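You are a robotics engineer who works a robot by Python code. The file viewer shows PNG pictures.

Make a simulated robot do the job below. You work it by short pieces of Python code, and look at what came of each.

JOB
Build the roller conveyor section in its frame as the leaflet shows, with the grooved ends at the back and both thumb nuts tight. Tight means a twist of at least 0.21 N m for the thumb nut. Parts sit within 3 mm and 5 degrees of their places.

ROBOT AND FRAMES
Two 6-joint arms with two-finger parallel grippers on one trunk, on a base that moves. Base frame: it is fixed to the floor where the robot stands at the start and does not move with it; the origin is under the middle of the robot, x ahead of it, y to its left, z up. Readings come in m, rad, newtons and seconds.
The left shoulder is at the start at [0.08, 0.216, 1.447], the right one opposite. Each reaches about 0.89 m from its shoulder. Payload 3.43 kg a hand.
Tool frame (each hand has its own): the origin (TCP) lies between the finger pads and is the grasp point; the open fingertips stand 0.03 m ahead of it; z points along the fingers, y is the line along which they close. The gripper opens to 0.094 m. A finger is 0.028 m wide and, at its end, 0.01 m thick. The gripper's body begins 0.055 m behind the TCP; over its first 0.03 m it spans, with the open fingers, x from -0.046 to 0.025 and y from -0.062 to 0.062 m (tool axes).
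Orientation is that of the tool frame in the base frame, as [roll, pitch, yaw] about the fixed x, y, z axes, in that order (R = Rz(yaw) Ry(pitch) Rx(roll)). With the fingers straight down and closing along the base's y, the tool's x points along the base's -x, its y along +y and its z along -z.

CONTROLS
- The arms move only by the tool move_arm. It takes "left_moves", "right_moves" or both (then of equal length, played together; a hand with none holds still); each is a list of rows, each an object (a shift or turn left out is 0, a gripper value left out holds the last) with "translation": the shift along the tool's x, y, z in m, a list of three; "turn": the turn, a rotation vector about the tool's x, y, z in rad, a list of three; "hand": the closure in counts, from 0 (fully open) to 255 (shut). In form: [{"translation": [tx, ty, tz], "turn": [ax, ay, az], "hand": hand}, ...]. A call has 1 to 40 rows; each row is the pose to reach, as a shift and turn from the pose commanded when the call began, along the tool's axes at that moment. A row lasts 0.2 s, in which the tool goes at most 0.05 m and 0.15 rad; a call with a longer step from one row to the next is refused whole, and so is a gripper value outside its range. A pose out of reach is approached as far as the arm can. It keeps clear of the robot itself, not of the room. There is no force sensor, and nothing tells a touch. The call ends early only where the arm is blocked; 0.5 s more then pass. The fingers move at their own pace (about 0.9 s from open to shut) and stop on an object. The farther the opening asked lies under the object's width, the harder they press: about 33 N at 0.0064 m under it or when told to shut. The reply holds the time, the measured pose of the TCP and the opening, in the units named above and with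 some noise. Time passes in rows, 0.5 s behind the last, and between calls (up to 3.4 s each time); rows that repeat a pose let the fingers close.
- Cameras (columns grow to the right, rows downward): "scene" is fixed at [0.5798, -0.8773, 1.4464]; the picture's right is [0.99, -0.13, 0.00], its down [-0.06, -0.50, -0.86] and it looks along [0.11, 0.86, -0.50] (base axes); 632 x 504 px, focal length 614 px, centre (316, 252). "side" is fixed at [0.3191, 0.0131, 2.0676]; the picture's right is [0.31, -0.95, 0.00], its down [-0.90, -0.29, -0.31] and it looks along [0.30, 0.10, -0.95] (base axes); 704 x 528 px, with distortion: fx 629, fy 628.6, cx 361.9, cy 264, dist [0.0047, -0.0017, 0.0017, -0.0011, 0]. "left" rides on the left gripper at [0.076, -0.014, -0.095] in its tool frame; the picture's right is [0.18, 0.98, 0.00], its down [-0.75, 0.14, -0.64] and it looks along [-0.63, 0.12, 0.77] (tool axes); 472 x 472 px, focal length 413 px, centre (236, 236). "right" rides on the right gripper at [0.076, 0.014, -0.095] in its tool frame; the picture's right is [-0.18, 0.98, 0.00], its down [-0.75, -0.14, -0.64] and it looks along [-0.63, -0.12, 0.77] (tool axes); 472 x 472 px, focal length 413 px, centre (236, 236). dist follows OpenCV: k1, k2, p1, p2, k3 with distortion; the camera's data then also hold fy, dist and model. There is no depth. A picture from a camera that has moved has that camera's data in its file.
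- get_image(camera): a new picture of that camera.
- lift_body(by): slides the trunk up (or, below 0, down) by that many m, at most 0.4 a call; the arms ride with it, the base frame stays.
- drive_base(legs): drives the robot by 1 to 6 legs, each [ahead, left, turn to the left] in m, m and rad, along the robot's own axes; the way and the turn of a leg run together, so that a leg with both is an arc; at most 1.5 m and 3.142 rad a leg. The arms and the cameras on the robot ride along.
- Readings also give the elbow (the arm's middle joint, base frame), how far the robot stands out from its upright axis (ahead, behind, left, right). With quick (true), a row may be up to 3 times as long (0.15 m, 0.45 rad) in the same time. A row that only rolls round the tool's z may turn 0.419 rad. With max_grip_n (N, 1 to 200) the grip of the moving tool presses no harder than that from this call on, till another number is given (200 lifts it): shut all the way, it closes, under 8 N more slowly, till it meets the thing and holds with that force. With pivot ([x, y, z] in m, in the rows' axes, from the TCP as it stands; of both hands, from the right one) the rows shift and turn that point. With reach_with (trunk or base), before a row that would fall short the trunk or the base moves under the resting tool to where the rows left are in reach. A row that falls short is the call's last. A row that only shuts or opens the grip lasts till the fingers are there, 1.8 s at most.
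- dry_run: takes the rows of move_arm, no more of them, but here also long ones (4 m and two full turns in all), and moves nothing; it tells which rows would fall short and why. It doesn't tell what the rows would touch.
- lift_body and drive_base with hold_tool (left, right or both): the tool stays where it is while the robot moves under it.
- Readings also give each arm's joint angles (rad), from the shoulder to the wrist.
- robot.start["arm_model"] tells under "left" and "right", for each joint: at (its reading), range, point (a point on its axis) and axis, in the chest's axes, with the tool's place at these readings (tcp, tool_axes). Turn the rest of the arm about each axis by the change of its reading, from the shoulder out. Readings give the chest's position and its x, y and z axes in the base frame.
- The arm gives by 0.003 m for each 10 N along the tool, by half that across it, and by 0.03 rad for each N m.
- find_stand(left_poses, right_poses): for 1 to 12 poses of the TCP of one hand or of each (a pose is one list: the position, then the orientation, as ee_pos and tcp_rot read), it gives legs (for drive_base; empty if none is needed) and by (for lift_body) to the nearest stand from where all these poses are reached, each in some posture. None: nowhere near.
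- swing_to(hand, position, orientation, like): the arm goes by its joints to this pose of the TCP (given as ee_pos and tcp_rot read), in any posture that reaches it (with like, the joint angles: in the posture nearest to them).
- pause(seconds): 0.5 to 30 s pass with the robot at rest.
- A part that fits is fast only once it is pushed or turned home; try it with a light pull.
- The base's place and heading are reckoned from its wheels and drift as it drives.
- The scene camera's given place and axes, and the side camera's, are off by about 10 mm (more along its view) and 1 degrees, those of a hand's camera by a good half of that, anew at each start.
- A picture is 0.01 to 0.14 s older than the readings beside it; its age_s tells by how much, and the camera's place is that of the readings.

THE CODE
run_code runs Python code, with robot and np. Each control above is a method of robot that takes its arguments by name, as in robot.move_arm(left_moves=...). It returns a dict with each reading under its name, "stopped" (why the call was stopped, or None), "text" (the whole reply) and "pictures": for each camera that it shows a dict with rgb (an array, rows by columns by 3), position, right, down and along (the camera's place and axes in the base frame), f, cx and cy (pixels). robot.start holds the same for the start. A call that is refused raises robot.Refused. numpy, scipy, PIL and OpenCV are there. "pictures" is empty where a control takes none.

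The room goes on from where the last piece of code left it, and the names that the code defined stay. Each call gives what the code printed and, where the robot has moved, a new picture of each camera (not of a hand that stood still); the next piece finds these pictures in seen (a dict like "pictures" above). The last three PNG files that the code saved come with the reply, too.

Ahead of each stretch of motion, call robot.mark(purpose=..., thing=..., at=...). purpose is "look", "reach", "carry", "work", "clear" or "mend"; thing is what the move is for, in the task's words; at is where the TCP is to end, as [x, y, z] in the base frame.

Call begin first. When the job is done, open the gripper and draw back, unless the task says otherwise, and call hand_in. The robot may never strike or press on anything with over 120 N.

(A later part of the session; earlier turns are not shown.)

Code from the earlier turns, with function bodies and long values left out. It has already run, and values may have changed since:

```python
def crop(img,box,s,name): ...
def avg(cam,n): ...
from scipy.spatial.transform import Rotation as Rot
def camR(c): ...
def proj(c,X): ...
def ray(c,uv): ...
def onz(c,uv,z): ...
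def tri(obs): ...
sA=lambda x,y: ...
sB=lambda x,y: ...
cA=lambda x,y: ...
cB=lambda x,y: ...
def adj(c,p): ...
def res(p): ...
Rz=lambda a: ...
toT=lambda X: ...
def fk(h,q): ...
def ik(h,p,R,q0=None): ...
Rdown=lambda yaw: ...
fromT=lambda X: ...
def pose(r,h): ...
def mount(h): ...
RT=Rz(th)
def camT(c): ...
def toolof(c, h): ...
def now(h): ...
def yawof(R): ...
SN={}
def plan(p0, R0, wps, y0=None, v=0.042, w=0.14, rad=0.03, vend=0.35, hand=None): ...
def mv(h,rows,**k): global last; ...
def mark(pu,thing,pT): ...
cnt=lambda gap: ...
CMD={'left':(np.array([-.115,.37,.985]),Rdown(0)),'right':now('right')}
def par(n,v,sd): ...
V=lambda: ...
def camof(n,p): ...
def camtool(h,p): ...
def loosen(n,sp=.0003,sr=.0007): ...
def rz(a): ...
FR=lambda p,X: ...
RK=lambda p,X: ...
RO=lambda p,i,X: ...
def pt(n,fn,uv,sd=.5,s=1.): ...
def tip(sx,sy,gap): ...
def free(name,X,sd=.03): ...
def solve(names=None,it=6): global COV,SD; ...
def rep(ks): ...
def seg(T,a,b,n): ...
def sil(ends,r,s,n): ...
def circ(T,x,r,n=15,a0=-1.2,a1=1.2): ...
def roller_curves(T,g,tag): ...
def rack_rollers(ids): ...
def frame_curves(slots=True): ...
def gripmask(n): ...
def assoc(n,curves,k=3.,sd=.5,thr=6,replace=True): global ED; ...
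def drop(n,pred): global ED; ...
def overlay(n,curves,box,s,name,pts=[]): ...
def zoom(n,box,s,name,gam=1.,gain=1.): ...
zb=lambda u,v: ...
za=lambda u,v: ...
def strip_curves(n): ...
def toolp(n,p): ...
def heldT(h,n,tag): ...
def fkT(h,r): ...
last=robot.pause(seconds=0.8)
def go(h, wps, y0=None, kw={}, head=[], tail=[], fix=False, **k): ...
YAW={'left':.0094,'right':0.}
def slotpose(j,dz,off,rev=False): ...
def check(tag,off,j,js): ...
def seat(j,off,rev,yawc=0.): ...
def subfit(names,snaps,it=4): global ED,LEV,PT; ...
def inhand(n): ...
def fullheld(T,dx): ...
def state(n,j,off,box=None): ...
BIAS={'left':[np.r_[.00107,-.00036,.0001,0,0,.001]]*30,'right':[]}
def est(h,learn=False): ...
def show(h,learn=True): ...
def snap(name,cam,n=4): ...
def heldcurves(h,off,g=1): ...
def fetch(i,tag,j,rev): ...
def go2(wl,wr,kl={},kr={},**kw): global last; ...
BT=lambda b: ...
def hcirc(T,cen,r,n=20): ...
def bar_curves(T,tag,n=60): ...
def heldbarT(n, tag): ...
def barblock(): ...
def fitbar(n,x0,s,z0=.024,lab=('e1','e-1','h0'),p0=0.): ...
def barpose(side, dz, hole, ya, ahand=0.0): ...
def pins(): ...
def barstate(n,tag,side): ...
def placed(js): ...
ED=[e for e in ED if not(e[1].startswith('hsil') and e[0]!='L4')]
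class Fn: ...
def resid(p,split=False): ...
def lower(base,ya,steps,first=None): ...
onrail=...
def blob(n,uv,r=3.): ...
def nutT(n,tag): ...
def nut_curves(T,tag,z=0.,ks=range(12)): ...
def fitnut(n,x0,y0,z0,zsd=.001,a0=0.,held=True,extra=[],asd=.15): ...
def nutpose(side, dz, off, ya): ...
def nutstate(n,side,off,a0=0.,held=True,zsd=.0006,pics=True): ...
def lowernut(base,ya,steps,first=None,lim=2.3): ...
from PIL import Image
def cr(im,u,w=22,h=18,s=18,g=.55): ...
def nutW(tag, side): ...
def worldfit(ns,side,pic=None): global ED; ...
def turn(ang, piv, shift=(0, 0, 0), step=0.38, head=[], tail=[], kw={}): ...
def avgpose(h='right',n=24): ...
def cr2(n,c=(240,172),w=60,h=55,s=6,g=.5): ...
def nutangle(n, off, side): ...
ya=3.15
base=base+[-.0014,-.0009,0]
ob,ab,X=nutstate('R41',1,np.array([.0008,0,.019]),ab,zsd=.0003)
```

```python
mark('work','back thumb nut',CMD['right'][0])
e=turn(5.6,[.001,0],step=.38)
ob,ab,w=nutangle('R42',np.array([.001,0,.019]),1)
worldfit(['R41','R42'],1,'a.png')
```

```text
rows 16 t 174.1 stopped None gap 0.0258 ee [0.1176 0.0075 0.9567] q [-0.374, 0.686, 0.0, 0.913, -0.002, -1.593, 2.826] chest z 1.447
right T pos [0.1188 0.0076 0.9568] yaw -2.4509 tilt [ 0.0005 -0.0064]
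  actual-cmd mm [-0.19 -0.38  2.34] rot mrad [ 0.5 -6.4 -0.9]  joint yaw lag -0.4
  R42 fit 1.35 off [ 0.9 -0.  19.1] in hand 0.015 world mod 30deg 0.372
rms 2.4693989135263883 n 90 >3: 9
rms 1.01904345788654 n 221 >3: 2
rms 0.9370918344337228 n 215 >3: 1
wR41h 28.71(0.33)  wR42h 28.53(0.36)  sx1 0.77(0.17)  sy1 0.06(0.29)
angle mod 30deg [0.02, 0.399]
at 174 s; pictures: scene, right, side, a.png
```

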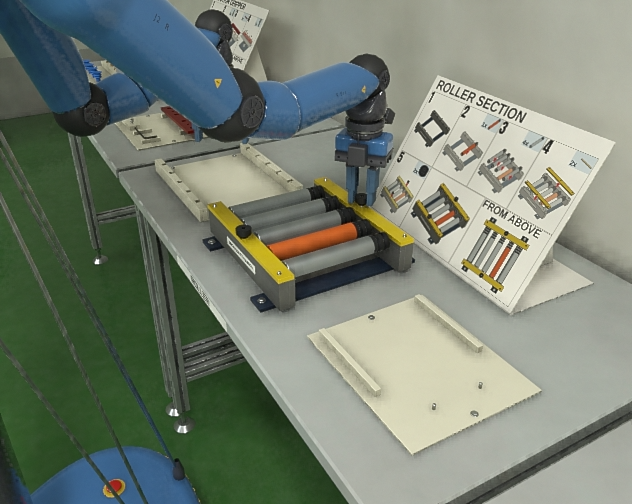

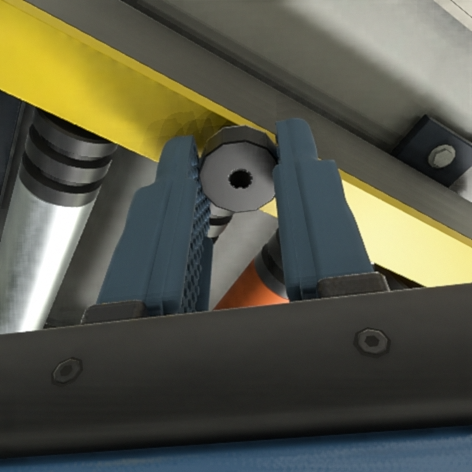

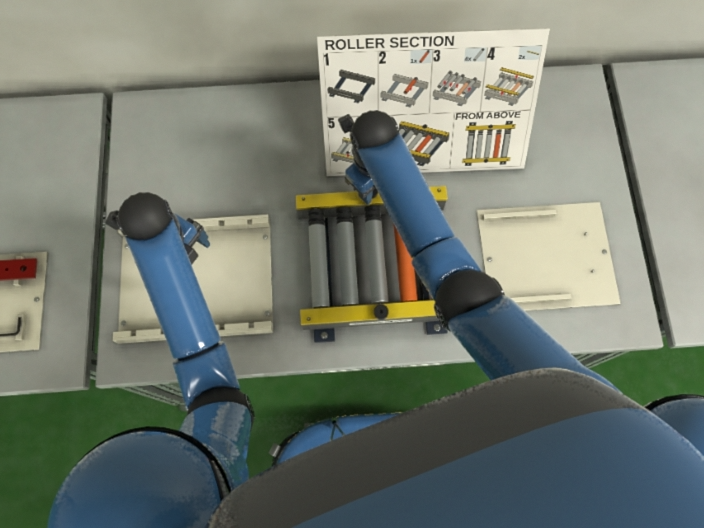

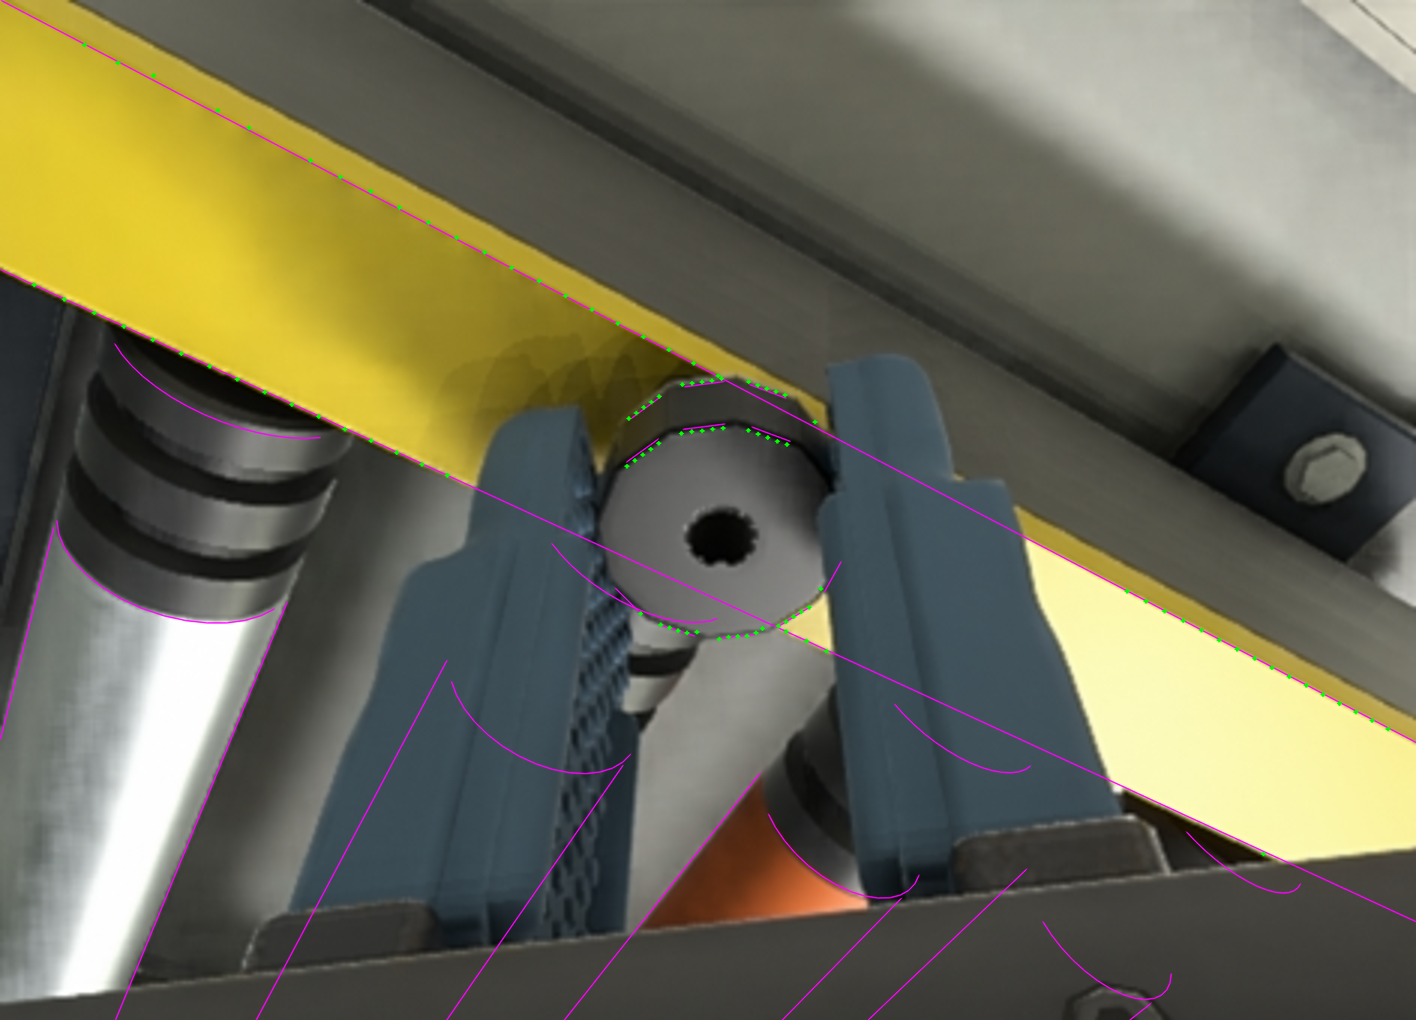

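```python
tgt=np.array([.1196,.0086,.9552]); mark('work','back thumb nut',tgt)
e=turn(-5.6,None,shift=tgt-CMD['right'][0],step=.41,head=[cnt(.038)],tail=[255])
ob,ab,w=nutangle('R43',np.array([.0,0,.0187]),1)
e=turn(5.6,None,shift=(0,0,-.0015),step=.41)
ob,ab,w=nutangle('R44',ob,1)
worldfit(['R41','R42','R43','R44'],1,'a.png')
```

```text
rows 17 t 179.0 stopped None gap 0.0257 ee [0.1201 0.0089 0.9548] q [-0.375, 0.702, 0.0, 0.883, -0.002, -1.588, -2.773] chest z 1.4471
right T pos [0.1205 0.0087 0.9561] yaw -3.1341 tilt [-0.0031  0.0022]
  actual-cmd mm [0.88 0.11 0.93] rot mrad [-3.1  2.2 -0.9]  joint yaw lag -0.4
  R43 fit 0.99 off [ 0.5 -0.2 18.4] in hand -0.102 world mod 30deg 0.414
rows 15 t 182.4 stopped None gap 0.0257 ee [0.1193 0.0084 0.9551] q [-0.375, 0.7, 0.0, 0.883, -0.002, -1.585, 2.829] chest z 1.4461
right T pos [0.1199 0.0086 0.9545] yaw -2.4533 tilt [-0.0028  0.0013]
  actual-cmd mm [ 0.3  -0.04  0.85] rot mrad [-2.8  1.3 -3.3]  joint yaw lag -2.4
  R44 fit 1.22 off [-0.   0.1 18.6] in hand -0.108 world mod 30deg 0.251
rms 2.9320156927434167 n 162 >3: 21
rms 0.9886565475127033 n 435 >3: 5
rms 0.8694245638454596 n 431 >3: 9
wR41h 29.28(0.27)  wR42h 28.93(0.30)  wR43h 28.64(0.26)  wR44h 28.13(0.29)  sx1 1.12(0.13)  sy1 0.24(0.23)
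angle mod 30deg [0.02, 0.357, 0.417, 0.253]
at 182 s; pictures: scene, side, a.png
```

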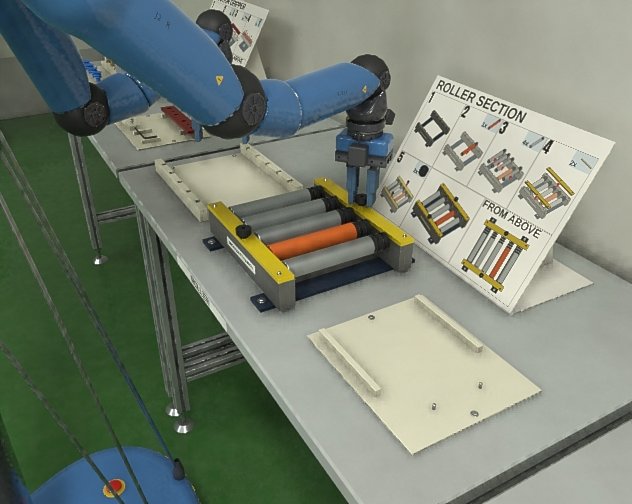

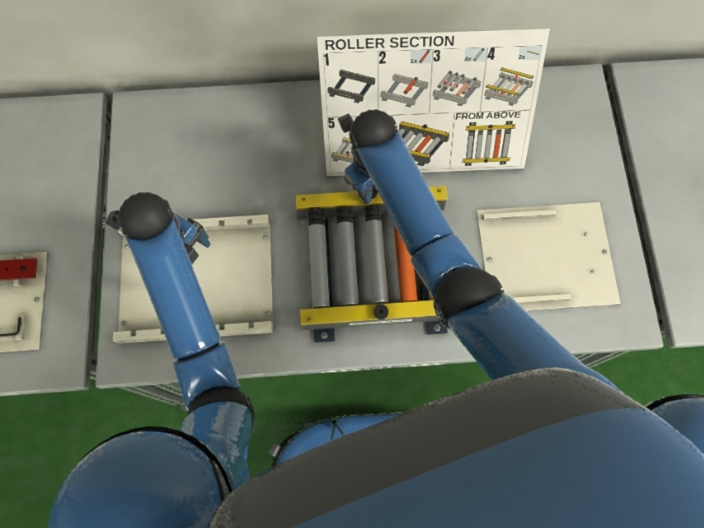

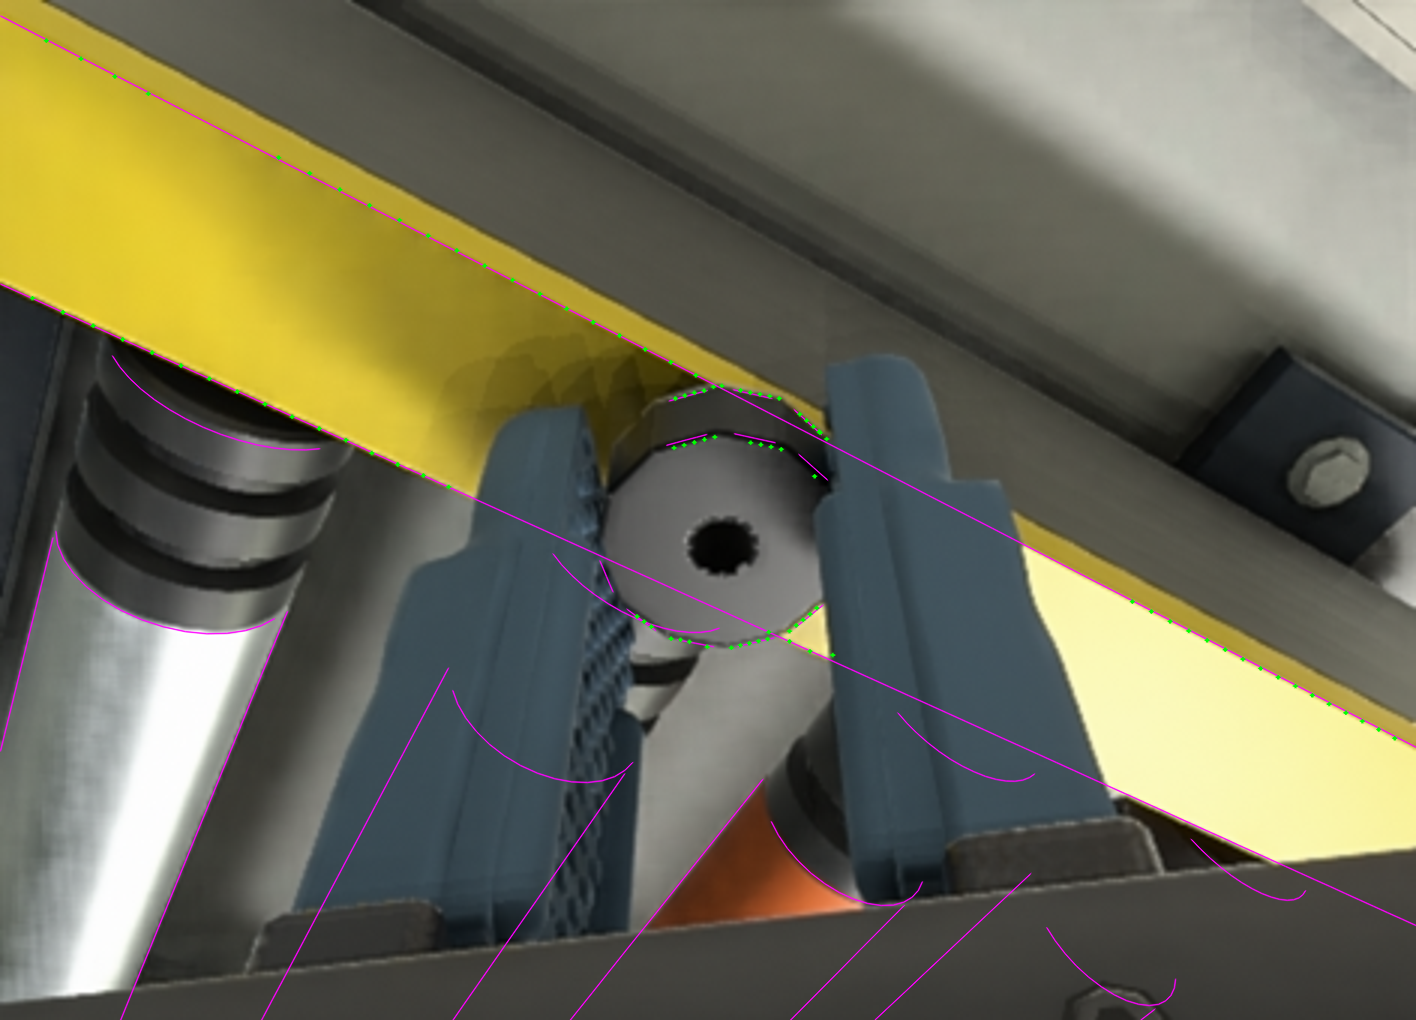

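```python
mark('work','back thumb nut',CMD['right'][0]-[0,0,.002])
for na,nb in (('R45','R46'),('R47','R48')):
    th=5.3+((.13-ab-5.3)%(np.pi/12))
    if th<5.42: th+=np.pi/12
    th=min(th,5.63)
    e=turn(-th,None,step=.41,head=[cnt(.038)],tail=[255])
    ob,a1_,w=nutangle(na,np.array([.0,0,.0185]),1)
    e=turn(th,None,shift=(0,0,-.0008),step=.41)
    ob,ab,w=nutangle(nb,ob,1)
    slip=(ab-a1_+np.pi/12)%(np.pi/6)-np.pi/12; print('stroke',round(th,2),'slip',round(slip,3))
    if abs(slip)>.12 or e[5]>8: break
worldfit([n for n in ('R43','R44','R45','R46','R47','R48') if n in SN],1,'a.png')
```

```text
rows 17 t 187.7 stopped None gap 0.0257 ee [0.035  0.1138 0.9537] q [-0.375, 0.696, 0.0, 0.887, -0.003, -1.581, -2.646] chest z 1.4461
right T pos [0.1051 0.0268 0.9535] yaw 3.0218 tilt [-0.0018 -0.0027]
  actual-cmd mm [-14.49  18.16  -0.17] rot mrad [-1.8 -2.7 -2.2]  joint yaw lag -1.3
  R45 fit 0.91 off [ 0.7  0.2 17.9] in hand 0.109 world mod 30deg 0.229
rows 15 t 191.1 stopped None gap 0.0257 ee [0.037  0.1137 0.9527] q [-0.374, 0.698, 0.0, 0.88, 0.002, -1.581, 2.824] chest z 1.4461
right T pos [0.1031 0.0292 0.9525] yaw -2.4489 tilt [0.0007 0.0034]
  actual-cmd mm [-16.48  20.58  -0.36] rot mrad [0.7 3.4 1.1]  joint yaw lag 1.6
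  R46 fit 1.38 off [ 0.1  0.2 18.1] in hand 0.145 world mod 30deg 0.499
stroke 5.47 slip 0.035
rows 17 t 197.0 stopped None gap 0.0257 ee [0.0363 0.1135 0.9523] q [-0.375, 0.7, 0.0, 0.874, -0.002, -1.578, -2.656] chest z 1.4461
right T pos [0.1011 0.0317 0.952 ] yaw 3.0324 tilt [-0.0029  0.0027]
  actual-cmd mm [-18.49  23.09  -0.9 ] rot mrad [-2.9  2.7 -0.8]  joint yaw lag -0.6
  R47 fit 0.99 off [ 0.2  0.1 17.6] in hand -0.167 world mod 30deg 0.466
rows 15 t 200.5 stopped None gap 0.0257 ee [0.0371 0.1136 0.9508] q [-0.375, 0.7, 0.0, 0.874, 0.0, -1.578, 2.829] chest z 1.4471
right T pos [0.0996 0.0344 0.9521] yaw -2.4530 tilt [-0.0012  0.0034]
  actual-cmd mm [-20.03  25.79  -0.03] rot mrad [-1.2  3.4 -3. ]  joint yaw lag -2.4
  R48 fit 1.39 off [ 0.1 -0.1 17. ] in hand -0.161 world mod 30deg 0.198
stroke 5.48 slip 0.006
rms 3.6521632628532457 n 133 >3: 27
rms 1.5301783577176489 n 307 >3: 15
rms 0.8959129868963029 n 293 >3: 5
wR43h 28.19(0.28)  wR44h 27.66(0.31)  wR45h 25.54(1.79)  wR46h 26.91(0.77)  wR47h 27.75(0.72)  wR48h 24.57(0.57)  sx1 0.85(0.14)  sy1 -0.09(0.23)
angle mod 30deg [0.418, 0.235, 0.241, 0.0, 0.023, 0.141]
at 201 s; pictures: scene, right, side, a.png
```

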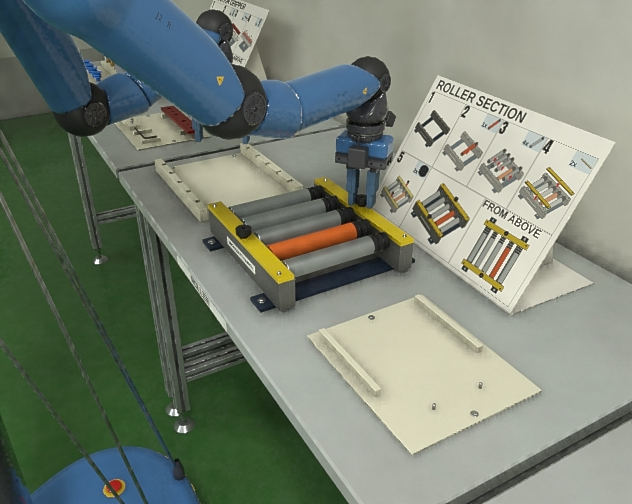

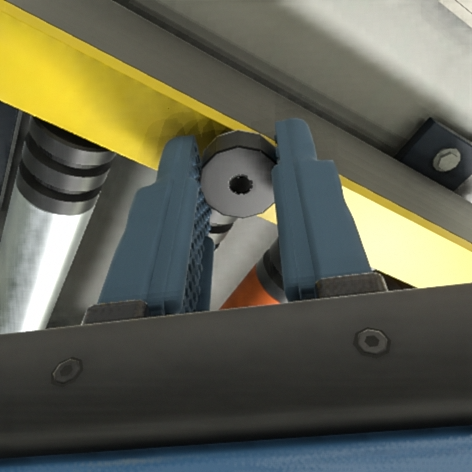

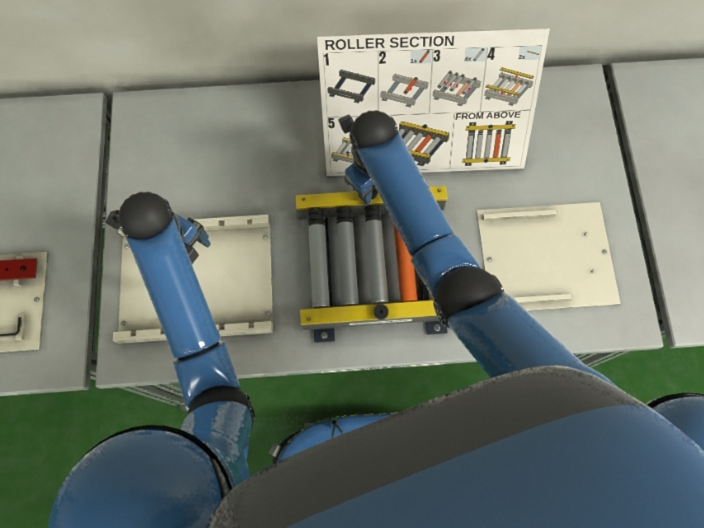

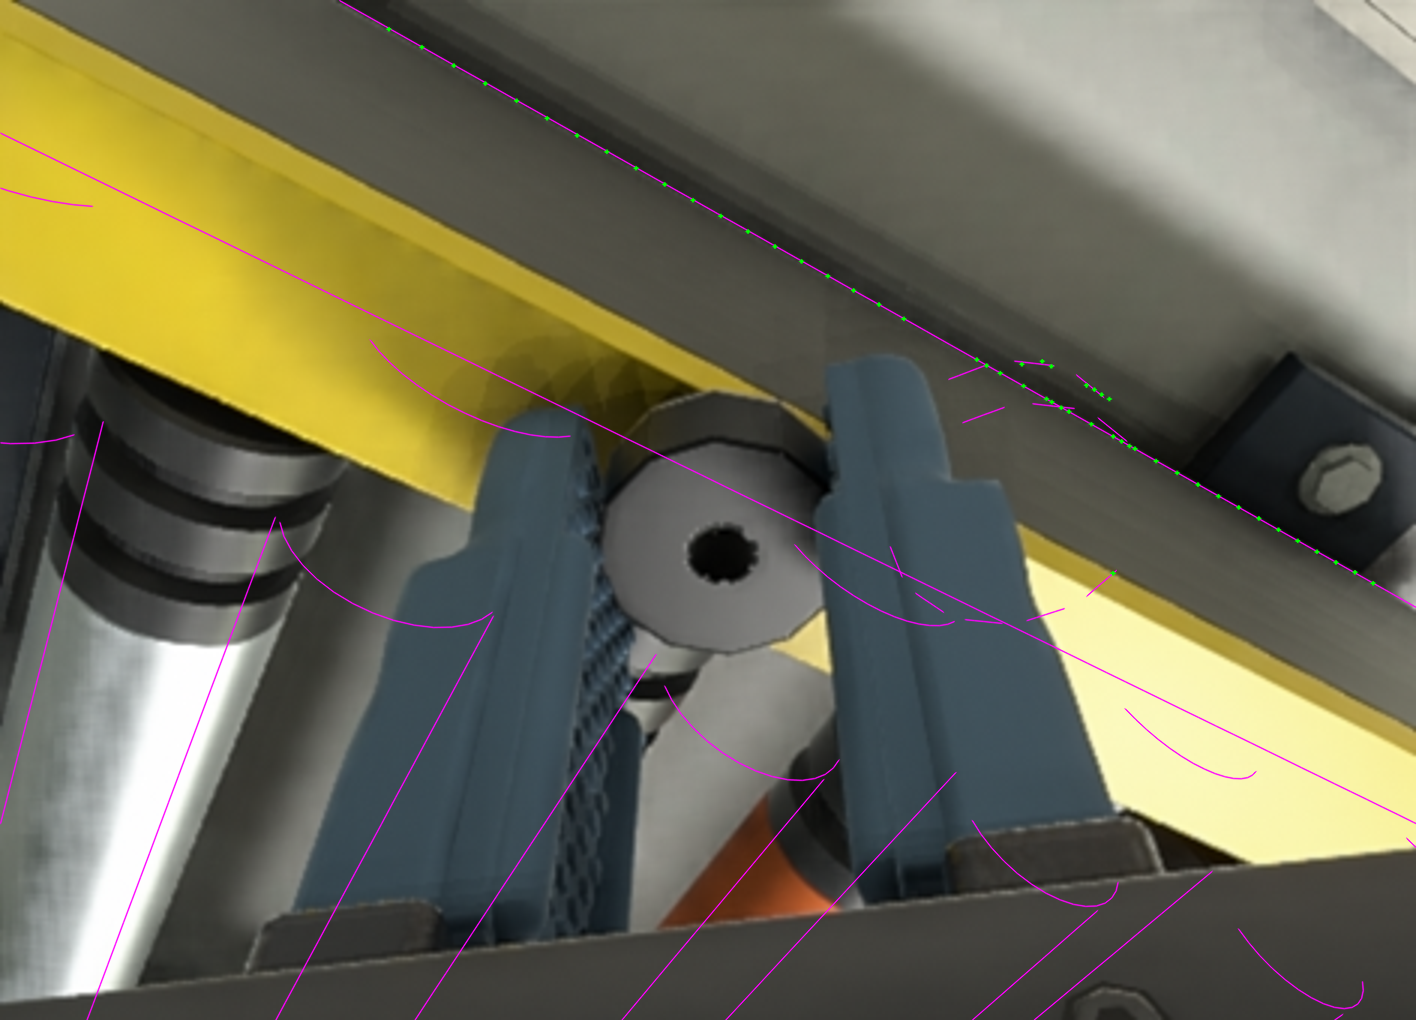

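```python
print(RT, np.arctan2(RT[1,0],RT[0,0]))
```

```text
[[ 0.9266 -0.376   0.    ]
 [ 0.376   0.9266  0.    ]
 [ 0.      0.      1.    ]] 0.38545837975966246
at 201 s; pictures: none, as the robot has not moved
```

```python
th=float(np.arctan2(RT[1,0],RT[0,0]))
BIAS['right']=[b for b in BIAS['right'] if np.abs(b[:3]).max()<.02]
print(toT(last['right_ee_pos']),CMD['right'][0]); show('right')
ob,ab,w=nutangle('R49',np.array([.0,0,.0178]),1)
worldfit(['R41','R42','R43','R44','R49'],1,'a.png')
```

```text
[0.1192 0.0083 0.9508] [0.1196 0.0086 0.9521]
right T pos [0.1197 0.0088 0.952 ] yaw -2.4530 tilt [-0.0013  0.0035]
  R49 fit 1.42 off [ 0.  -0.1 17.1] in hand -0.149 world mod 30deg 0.210
rms 2.5979479220375965 n 213 >3: 23
rms 1.0802236800351355 n 540 >3: 8
rms 0.9173946467875166 n 530 >3: 11
wR41h 29.22(0.25)  wR42h 28.78(0.28)  wR43h 28.58(0.24)  wR44h 28.05(0.27)  wR49h 26.34(0.26)  sx1 1.08(0.11)  sy1 0.29(0.21)
angle mod 30deg [0.02, 0.362, 0.417, 0.247, 0.224]
at 201 s; pictures: a.png
```

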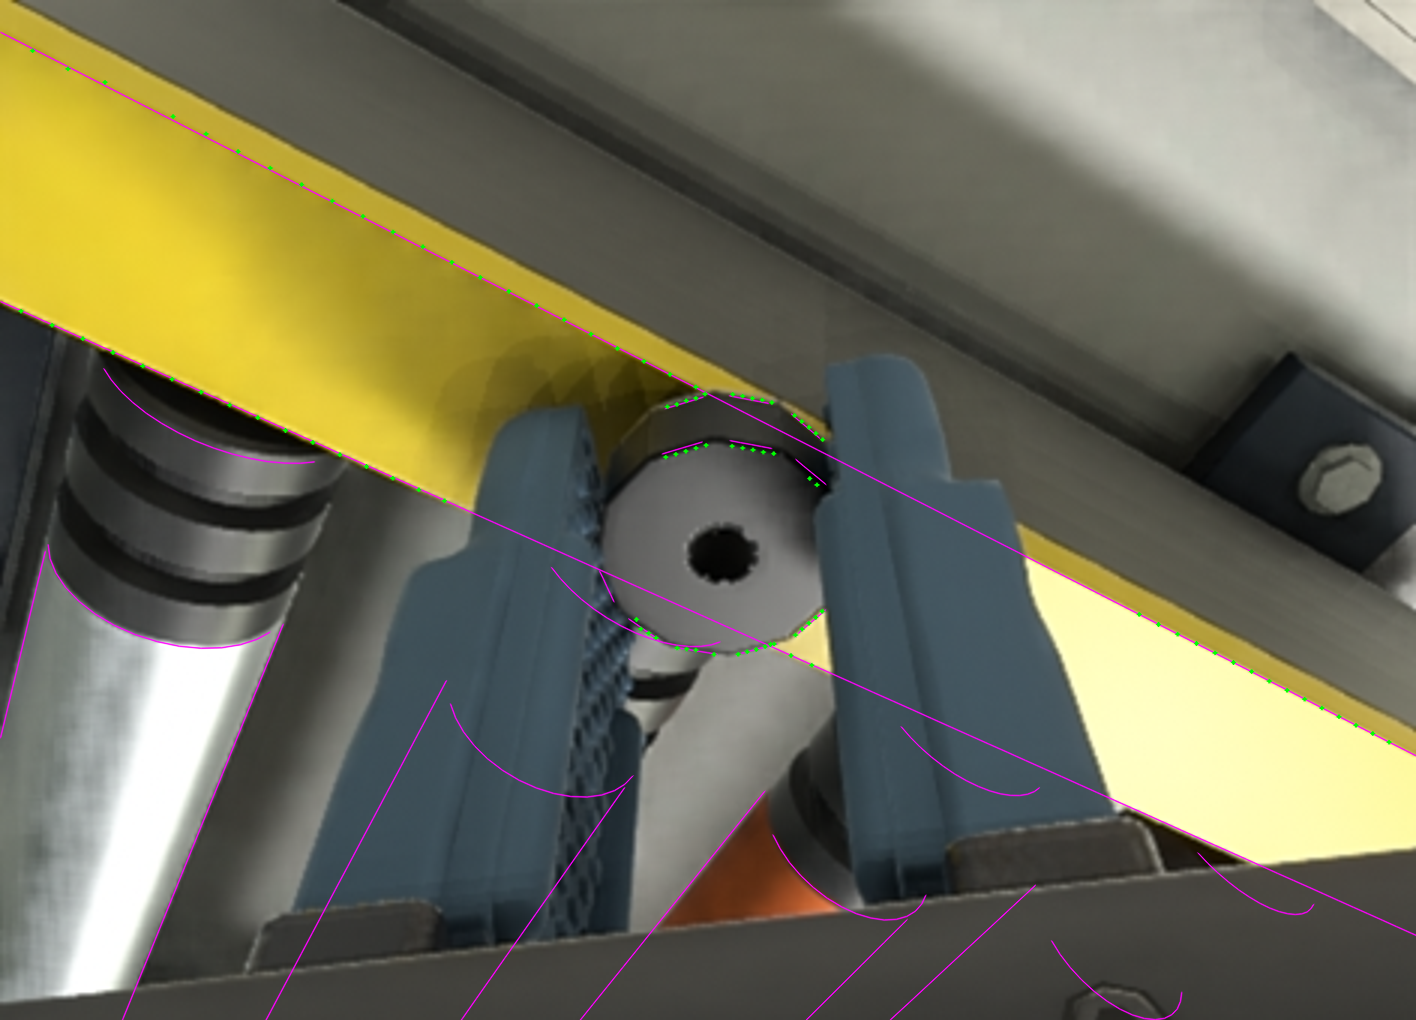

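```python
tgt=np.array([.1196,.0086,.9532]); mark('work','back thumb nut',tgt-[0,0,.001])
e=turn(-5.53,None,shift=tgt-CMD['right'][0],step=.41,head=[cnt(.038)],tail=[255])
ob,a1_,w=nutangle('R50',np.array([.0,0,.0185]),1)
e=turn(3.4,None,shift=(0,0,-.0008),step=.41)
ob,ab,w=nutangle('R51',ob,1)
print('slip',(ab-a1_+np.pi/12)%(np.pi/6)-np.pi/12)
worldfit(['R43','R44','R49','R50','R51'],1,'a.png')
```

```text
rows 17 t 205.9 stopped None gap 0.0257 ee [0.1187 0.0093 0.9544] q [-0.375, 0.695, 0.0, 0.894, 0.0, -1.587, -2.707] chest z 1.4471
right T pos [0.1196 0.009  0.9559] yaw 3.0832 tilt [ 0.0003 -0.0012]
  actual-cmd mm [0.03 0.36 2.7 ] rot mrad [ 0.3 -1.2  3.2]  joint yaw lag 3.6
  R50 fit 0.97 off [ 0.8  0.2 19.5] in hand 0.126 world mod 30deg 0.185
rows 10 t 208.2 stopped None gap 0.0257 ee [0.1188 0.0093 0.954 ] q [-0.374, 0.7, 0.0, 0.881, -0.002, -1.581, 0.689] chest z 1.4471
right T pos [0.1201 0.0087 0.9544] yaw -0.3137 tilt [-0.0018 -0.0004]
  actual-cmd mm [0.49 0.05 2.04] rot mrad [-1.8 -0.4  6.3]  joint yaw lag 6.6
  R51 fit 0.57 off [ 0.2  0.1 20.3] in hand 0.140 world mod 30deg 0.453
slip 0.013314836989550216
rms 2.20570519727014 n 228 >3: 28
rms 1.0517761779999169 n 569 >3: 20
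rms 0.8046749190007099 n 553 >3: 9
wR43h 28.44(0.24)  wR44h 27.82(0.26)  wR49h 26.26(0.26)  wR50h 25.72(0.24)  wR51h 24.30(0.28)  sx1 1.00(0.11)  sy1 0.44(0.21)
angle mod 30deg [0.405, 0.248, 0.186, 0.204, 0.463]
at 208 s; pictures: scene, right, side, a.png
```

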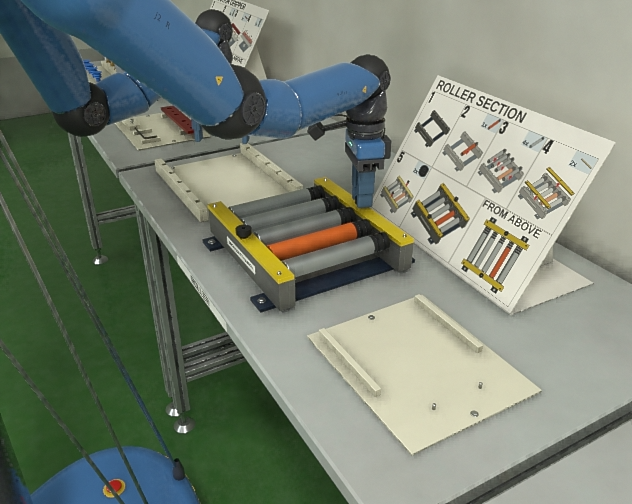

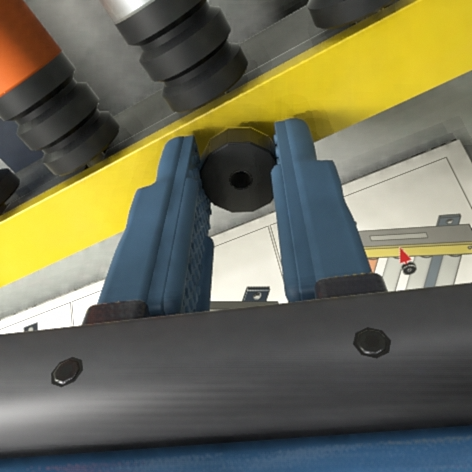

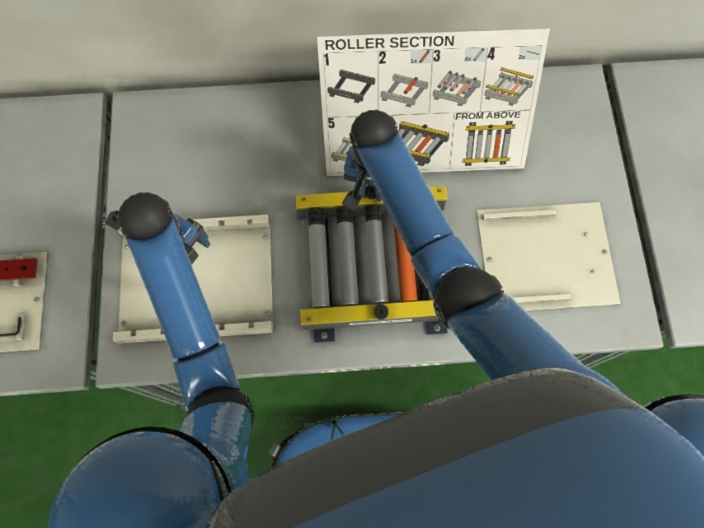

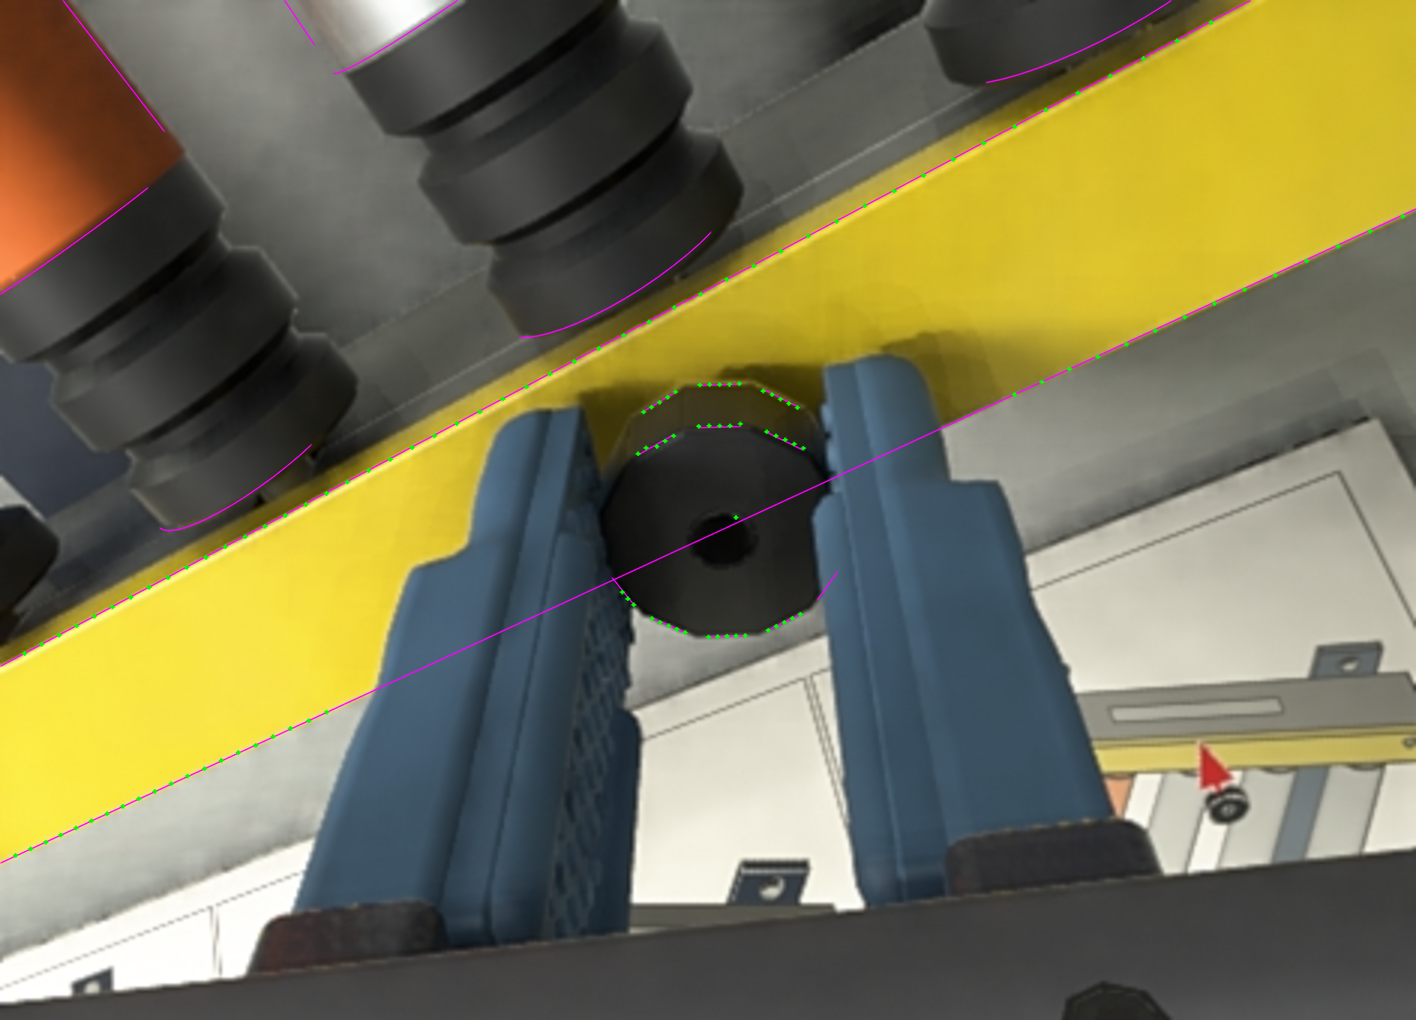

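```python
mark('work','back thumb nut',CMD['right'][0])
e=turn(.4,None,step=.4,head=[255],kw={'max_grip_n':200})
ob,ab,w2=nutangle('R52',ob,1); print('nut turned',(w2-w+.06)%(np.pi/6)-.06); w=w2
```

```text
rows 3 t 209.2 stopped None gap 0.0252 ee [0.1188 0.0093 0.9539] q [-0.375, 0.696, 0.0, 0.888, -0.002, -1.585, 1.087] chest z 1.4464
right T pos [0.1192 0.0089 0.9539] yaw -0.7115 tilt [-0.0025  0.0005]
  actual-cmd mm [-0.43  0.25  1.48] rot mrad [-2.5  0.5  8.5]  joint yaw lag 9.6
  R52 fit 0.36 off [ 0.1 -0.  20.3] in hand 0.106 world mod 30deg 0.294
nut turned 0.3643029816289057
at 209 s; pictures: scene, right, side
```

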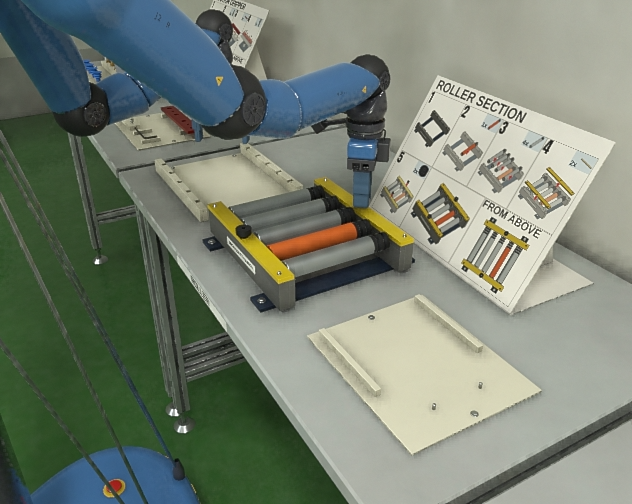

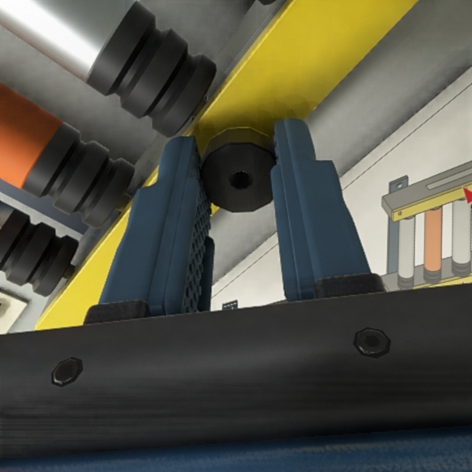

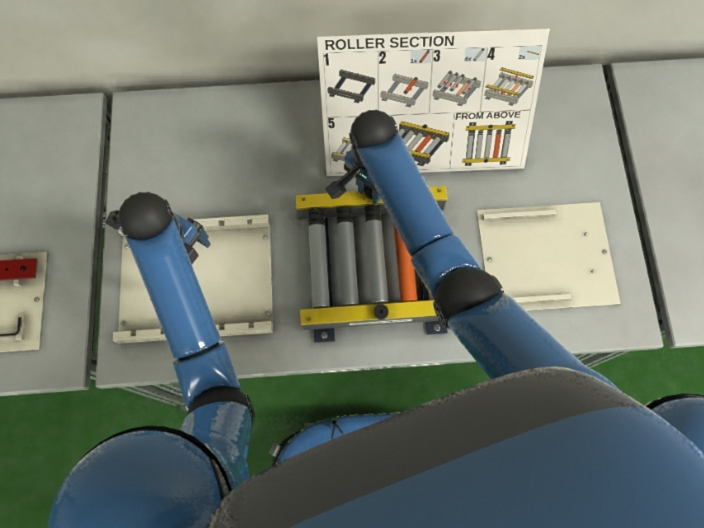

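```python
e=turn(.3,None,step=.4)
ob,ab,w2=nutangle('R53',ob,1); print('nut turned',(w2-w+.1)%(np.pi/6)-.1); w=w2
```

```text
rows 2 t 209.9 stopped None gap 0.0252 ee [0.1189 0.0094 0.9539] q [-0.375, 0.702, 0.0, 0.878, -0.002, -1.581, 1.384] chest z 1.4464
right T pos [0.1202 0.0093 0.9539] yaw -1.0082 tilt [-0.0023  0.0002]
  actual-cmd mm [0.63 0.68 1.52] rot mrad [-2.3  0.2 11.8]  joint yaw lag 12.6
  R53 fit 0.43 off [-0.1 -0.  20.6] in hand 0.114 world mod 30deg 0.075
nut turned 0.30488561782894197
at 210 s; pictures: scene, right, side
```

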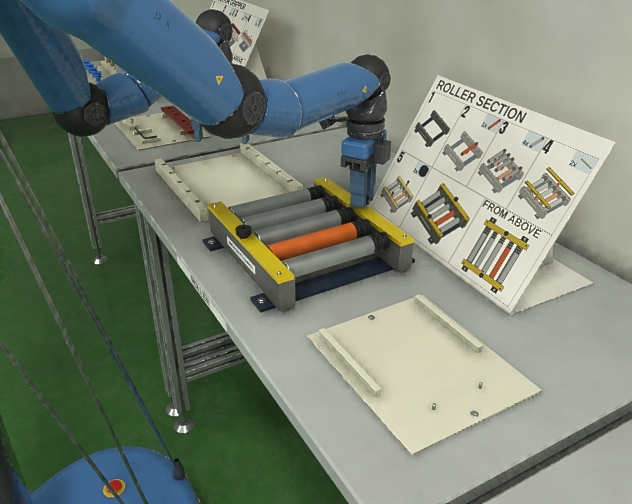

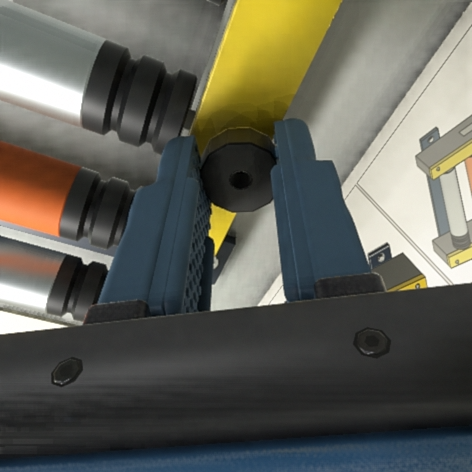

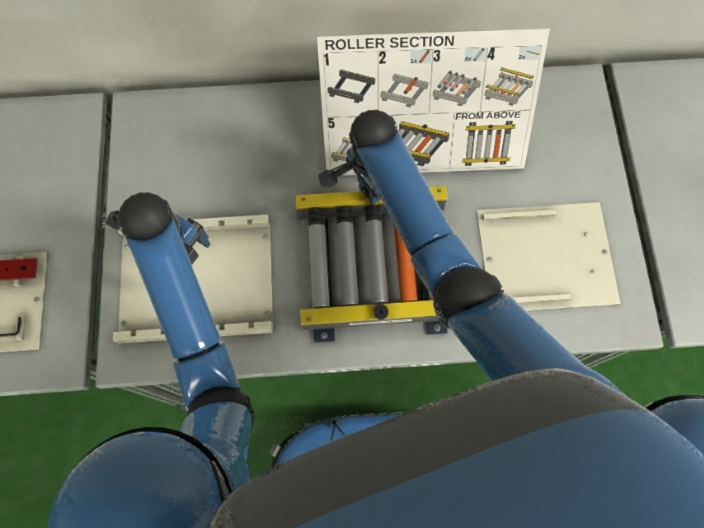

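```python
r=robot.pause(seconds=.5); last=r
q=r['right_joint angles']; y=YAW['right']
print(r['time_s'],q,'settled joint lag',round(((-q[0]-q[6]+.0016-y+np.pi)%(2*np.pi)-np.pi)*1e3,1)); show('right'); print('cmd yaw',y)
def picyaw(n,side,ycmd):
    global ED
    for i in range(6): par(f'{n}_{i}',0,.0007 if i<3 else (.002 if i<5 else .05))
    ED=[e for e in ED if e[0]!=n]; cs=bar_curves(onrail(side),'x',120)[:2]
    import io,contextlib
    with contextlib.redirect_stdout(io.StringIO()):
        for k in (6,3,1.5): assoc(n,cs,k,thr=8); subfit([f'{n}_{i}' for i in range(6)],[n])
    p=V(); c=camof(n,p); c0=camof(n,{k:v for k,v in p.items() if not k.startswith(n+'_')})
    t,R=toolof(SN[n],'right'); R=Rot.from_rotvec([p[f'{n}_{i}'] for i in (3,4,5)]).as_matrix()@R
    yy=yawof(R); print(n,'picture lag mrad %.1f'%(((yy-ycmd+np.pi)%(2*np.pi)-np.pi)*1e3),' correction %.1f'%(p[n+'_5']*1e3),'pts',sum(len(e[3]) for e in ED if e[0]==n))
print('front')
for n,yc in (('R25',-.065),('R28',-.015),('R31',-.015),('R32',-2.215),('R33',.085),('R34',-.315),('R35',-.515)): picyaw(n,-1,yc)
print('back')
for n,yc in (('R42',-2.45),('R44',-2.45),('R49',-2.45),('R50',3.08),('R51',-.32),('R52',-.72),('R53',-1.02)): picyaw(n,1,yc)
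```

```text
210.4 [-0.375, 0.702, 0.0, 0.878, -0.002, -1.581, 1.391] settled joint lag 5.6
right T pos [0.1203 0.0094 0.9542] yaw -1.0148 tilt [-0.0022  0.0002]
cmd yaw -1.0199999999999994
front
R25 picture lag mrad -0.2  correction 3.5 pts 93
R28 picture lag mrad -0.4  correction 3.6 pts 91
R31 picture lag mrad 4.0  correction 5.2 pts 87
R32 picture lag mrad -3.3  correction -1.9 pts 72
R33 picture lag mrad 1.2  correction 2.4 pts 85
R34 picture lag mrad 18.6  correction 6.1 pts 102
R35 picture lag mrad 37.0  correction 15.9 pts 63
back
R42 picture lag mrad 2.8  correction 3.7 pts 79
R44 picture lag mrad -0.0  correction 3.3 pts 76
R49 picture lag mrad -3.6  correction -0.6 pts 77
R50 picture lag mrad 2.7  correction -0.4 pts 84
R51 picture lag mrad 8.7  correction 2.4 pts 113
R52 picture lag mrad 13.1  correction 4.6 pts 69
R53 picture lag mrad 13.2  correction 1.4 pts 45
at 210 s; pictures: scene, side
```

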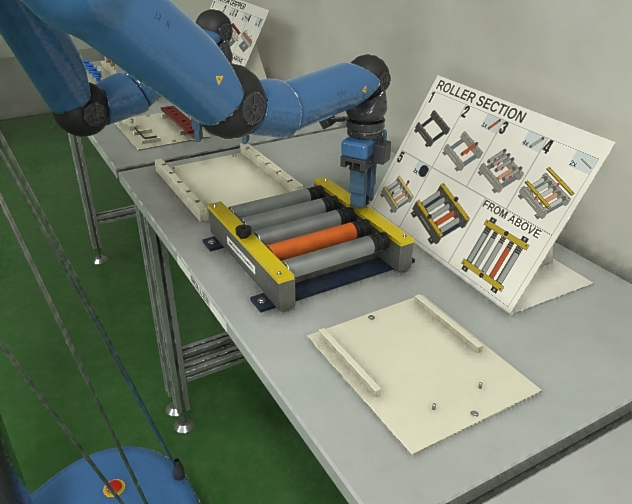

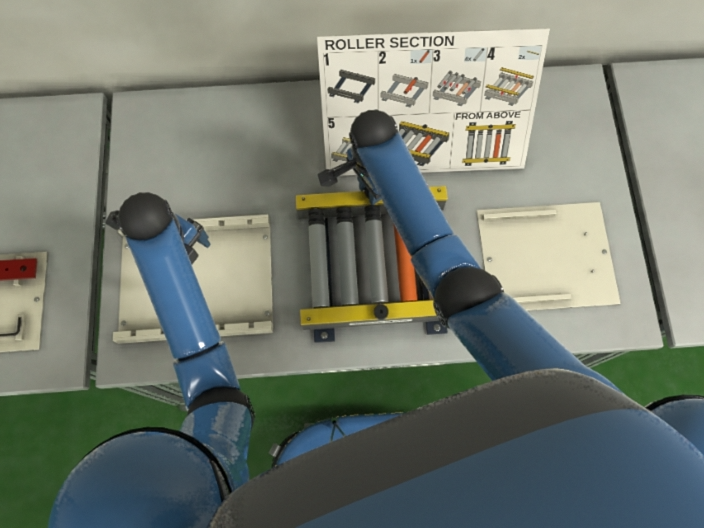

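```python
def settled(t=.5):
    global last
    last=robot.pause(seconds=t); q=last['right_joint angles']; y=YAW['right']
    lag=((-q[0]-q[6]+.0016-y+np.pi)%(2*np.pi)-np.pi)*1e3; print('  t',last['time_s'],'settled lag %.1f'%lag,'gap',last['right_finger_gap'],'q',q); return lag
ob,ab,w=nutangle('R54',ob,1); picyaw('R54',1,YAW['right'])
e=turn(.4,None,step=.4); lag=settled()
ob,ab,w2=nutangle('R55',ob,1); print('nut turned',(w2-w+.06)%(np.pi/6)-.06); w=w2; picyaw('R55',1,YAW['right'])
```

```text
R54 fit 0.45 off [-0.1 -0.1 20.7] in hand 0.118 world mod 30deg 0.086
R54 picture lag mrad 2.6  correction -2.5 pts 45
rows 2 t 211.2 stopped None gap 0.0252 ee [0.1189 0.0094 0.9539] q [-0.375, 0.702, 0.0, 0.878, -0.002, -1.581, 1.782] chest z 1.4464
right T pos [0.1201 0.0094 0.9541] yaw -1.4062 tilt [-0.0023  0.0007]
  actual-cmd mm [0.53 0.85 1.68] rot mrad [-2.3  0.7 13.8]  joint yaw lag 14.6
  t 211.7 settled lag 7.6 gap 0.0252 q [-0.375, 0.702, 0.0, 0.878, -0.002, -1.581, 1.789]
  R55 fit 0.85 off [-0.1 -0.  20.6] in hand 0.105 world mod 30deg 0.471
nut turned 0.38521667511651214
R55 picture lag mrad 4.5  correction -2.0 pts 56
at 212 s; pictures: scene, right, side
```

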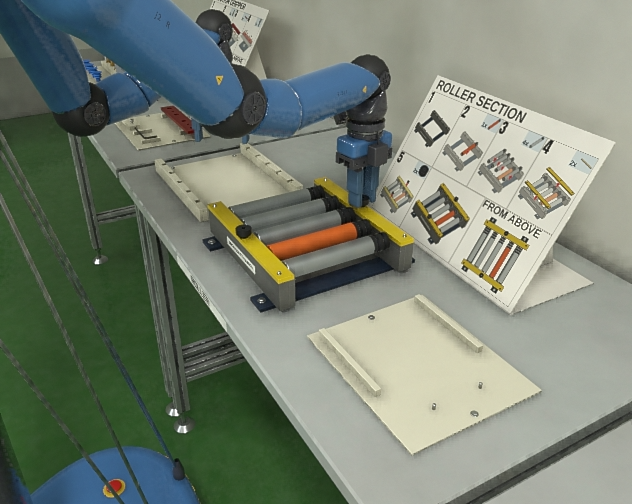

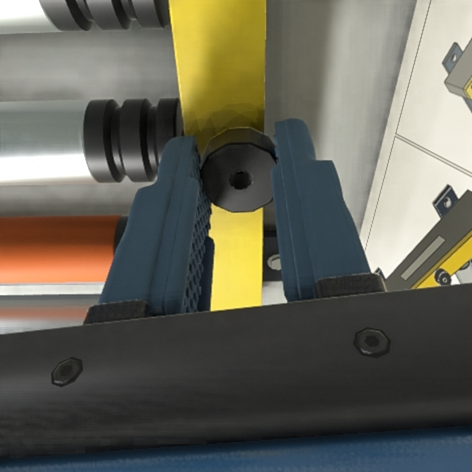

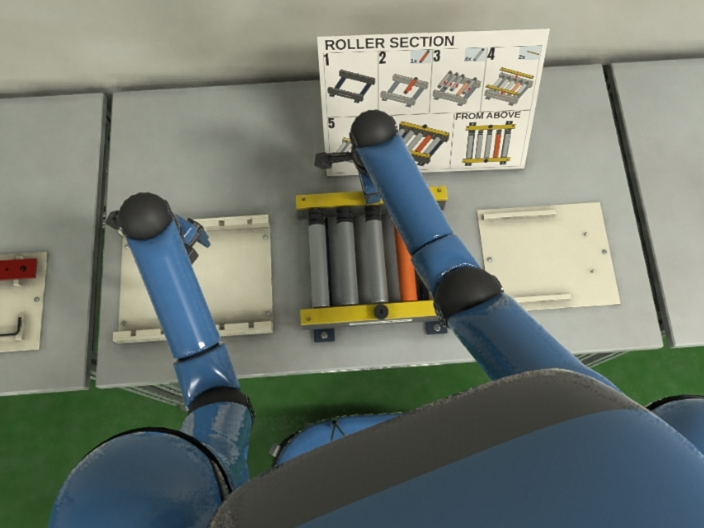

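```python
for n in ('R56','R57'):
    e=turn(.45,None,step=.4); lag=settled()
    a0_=ab; ob,ab,w2=nutangle(n,ob,1); dn=(w2-w+.035)%(np.pi/6)-.035; print('nut turned',dn); w=w2; picyaw(n,1,YAW['right'])
    if lag>15 or dn<.36: break
Image.fromarray(np.hstack([cr2('R55'),cr2(n)])).save('b.png')
```

```text
rows 3 t 212.6 stopped None gap 0.0252 ee [0.1189 0.0094 0.9539] q [-0.375, 0.702, 0.0, 0.878, 0.0, -1.581, 2.231] chest z 1.4464
right T pos [0.1199 0.0094 0.9542] yaw -1.8552 tilt [-0.0009  0.001 ]
  actual-cmd mm [0.31 0.75 1.81] rot mrad [-0.9  1.  14.8]  joint yaw lag 15.6
  t 213.1 settled lag 5.6 gap 0.0252 q [-0.375, 0.702, 0.0, 0.878, -0.002, -1.581, 2.241]
  R56 fit 1.29 off [-0.5  0.1 20.6] in hand 0.090 world mod 30deg 0.384
nut turned 0.437079057984466
R56 picture lag mrad 6.4  correction 1.9 pts 67
rows 3 t 214.0 stopped None gap 0.0252 ee [0.1189 0.0091 0.954 ] q [-0.374, 0.698, 0.0, 0.883, -0.002, -1.581, 2.676] chest z 1.4464
right T pos [0.1197 0.0086 0.9538] yaw -2.3008 tilt [-0.0016 -0.0005]
  actual-cmd mm [0.1  0.05 1.38] rot mrad [-1.7 -0.5 19.2]  joint yaw lag 19.6
  t 214.5 settled lag 10.6 gap 0.0252 q [-0.375, 0.698, 0.0, 0.883, -0.002, -1.581, 2.686]
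  R57 fit 1.43 off [-0.9  0.1 21.2] in hand 0.144 world mod 30deg 0.360
nut turned -0.02435429399615352
R57 picture lag mrad 10.3  correction 1.0 pts 71
at 215 s; pictures: scene, right, side, b.png
```

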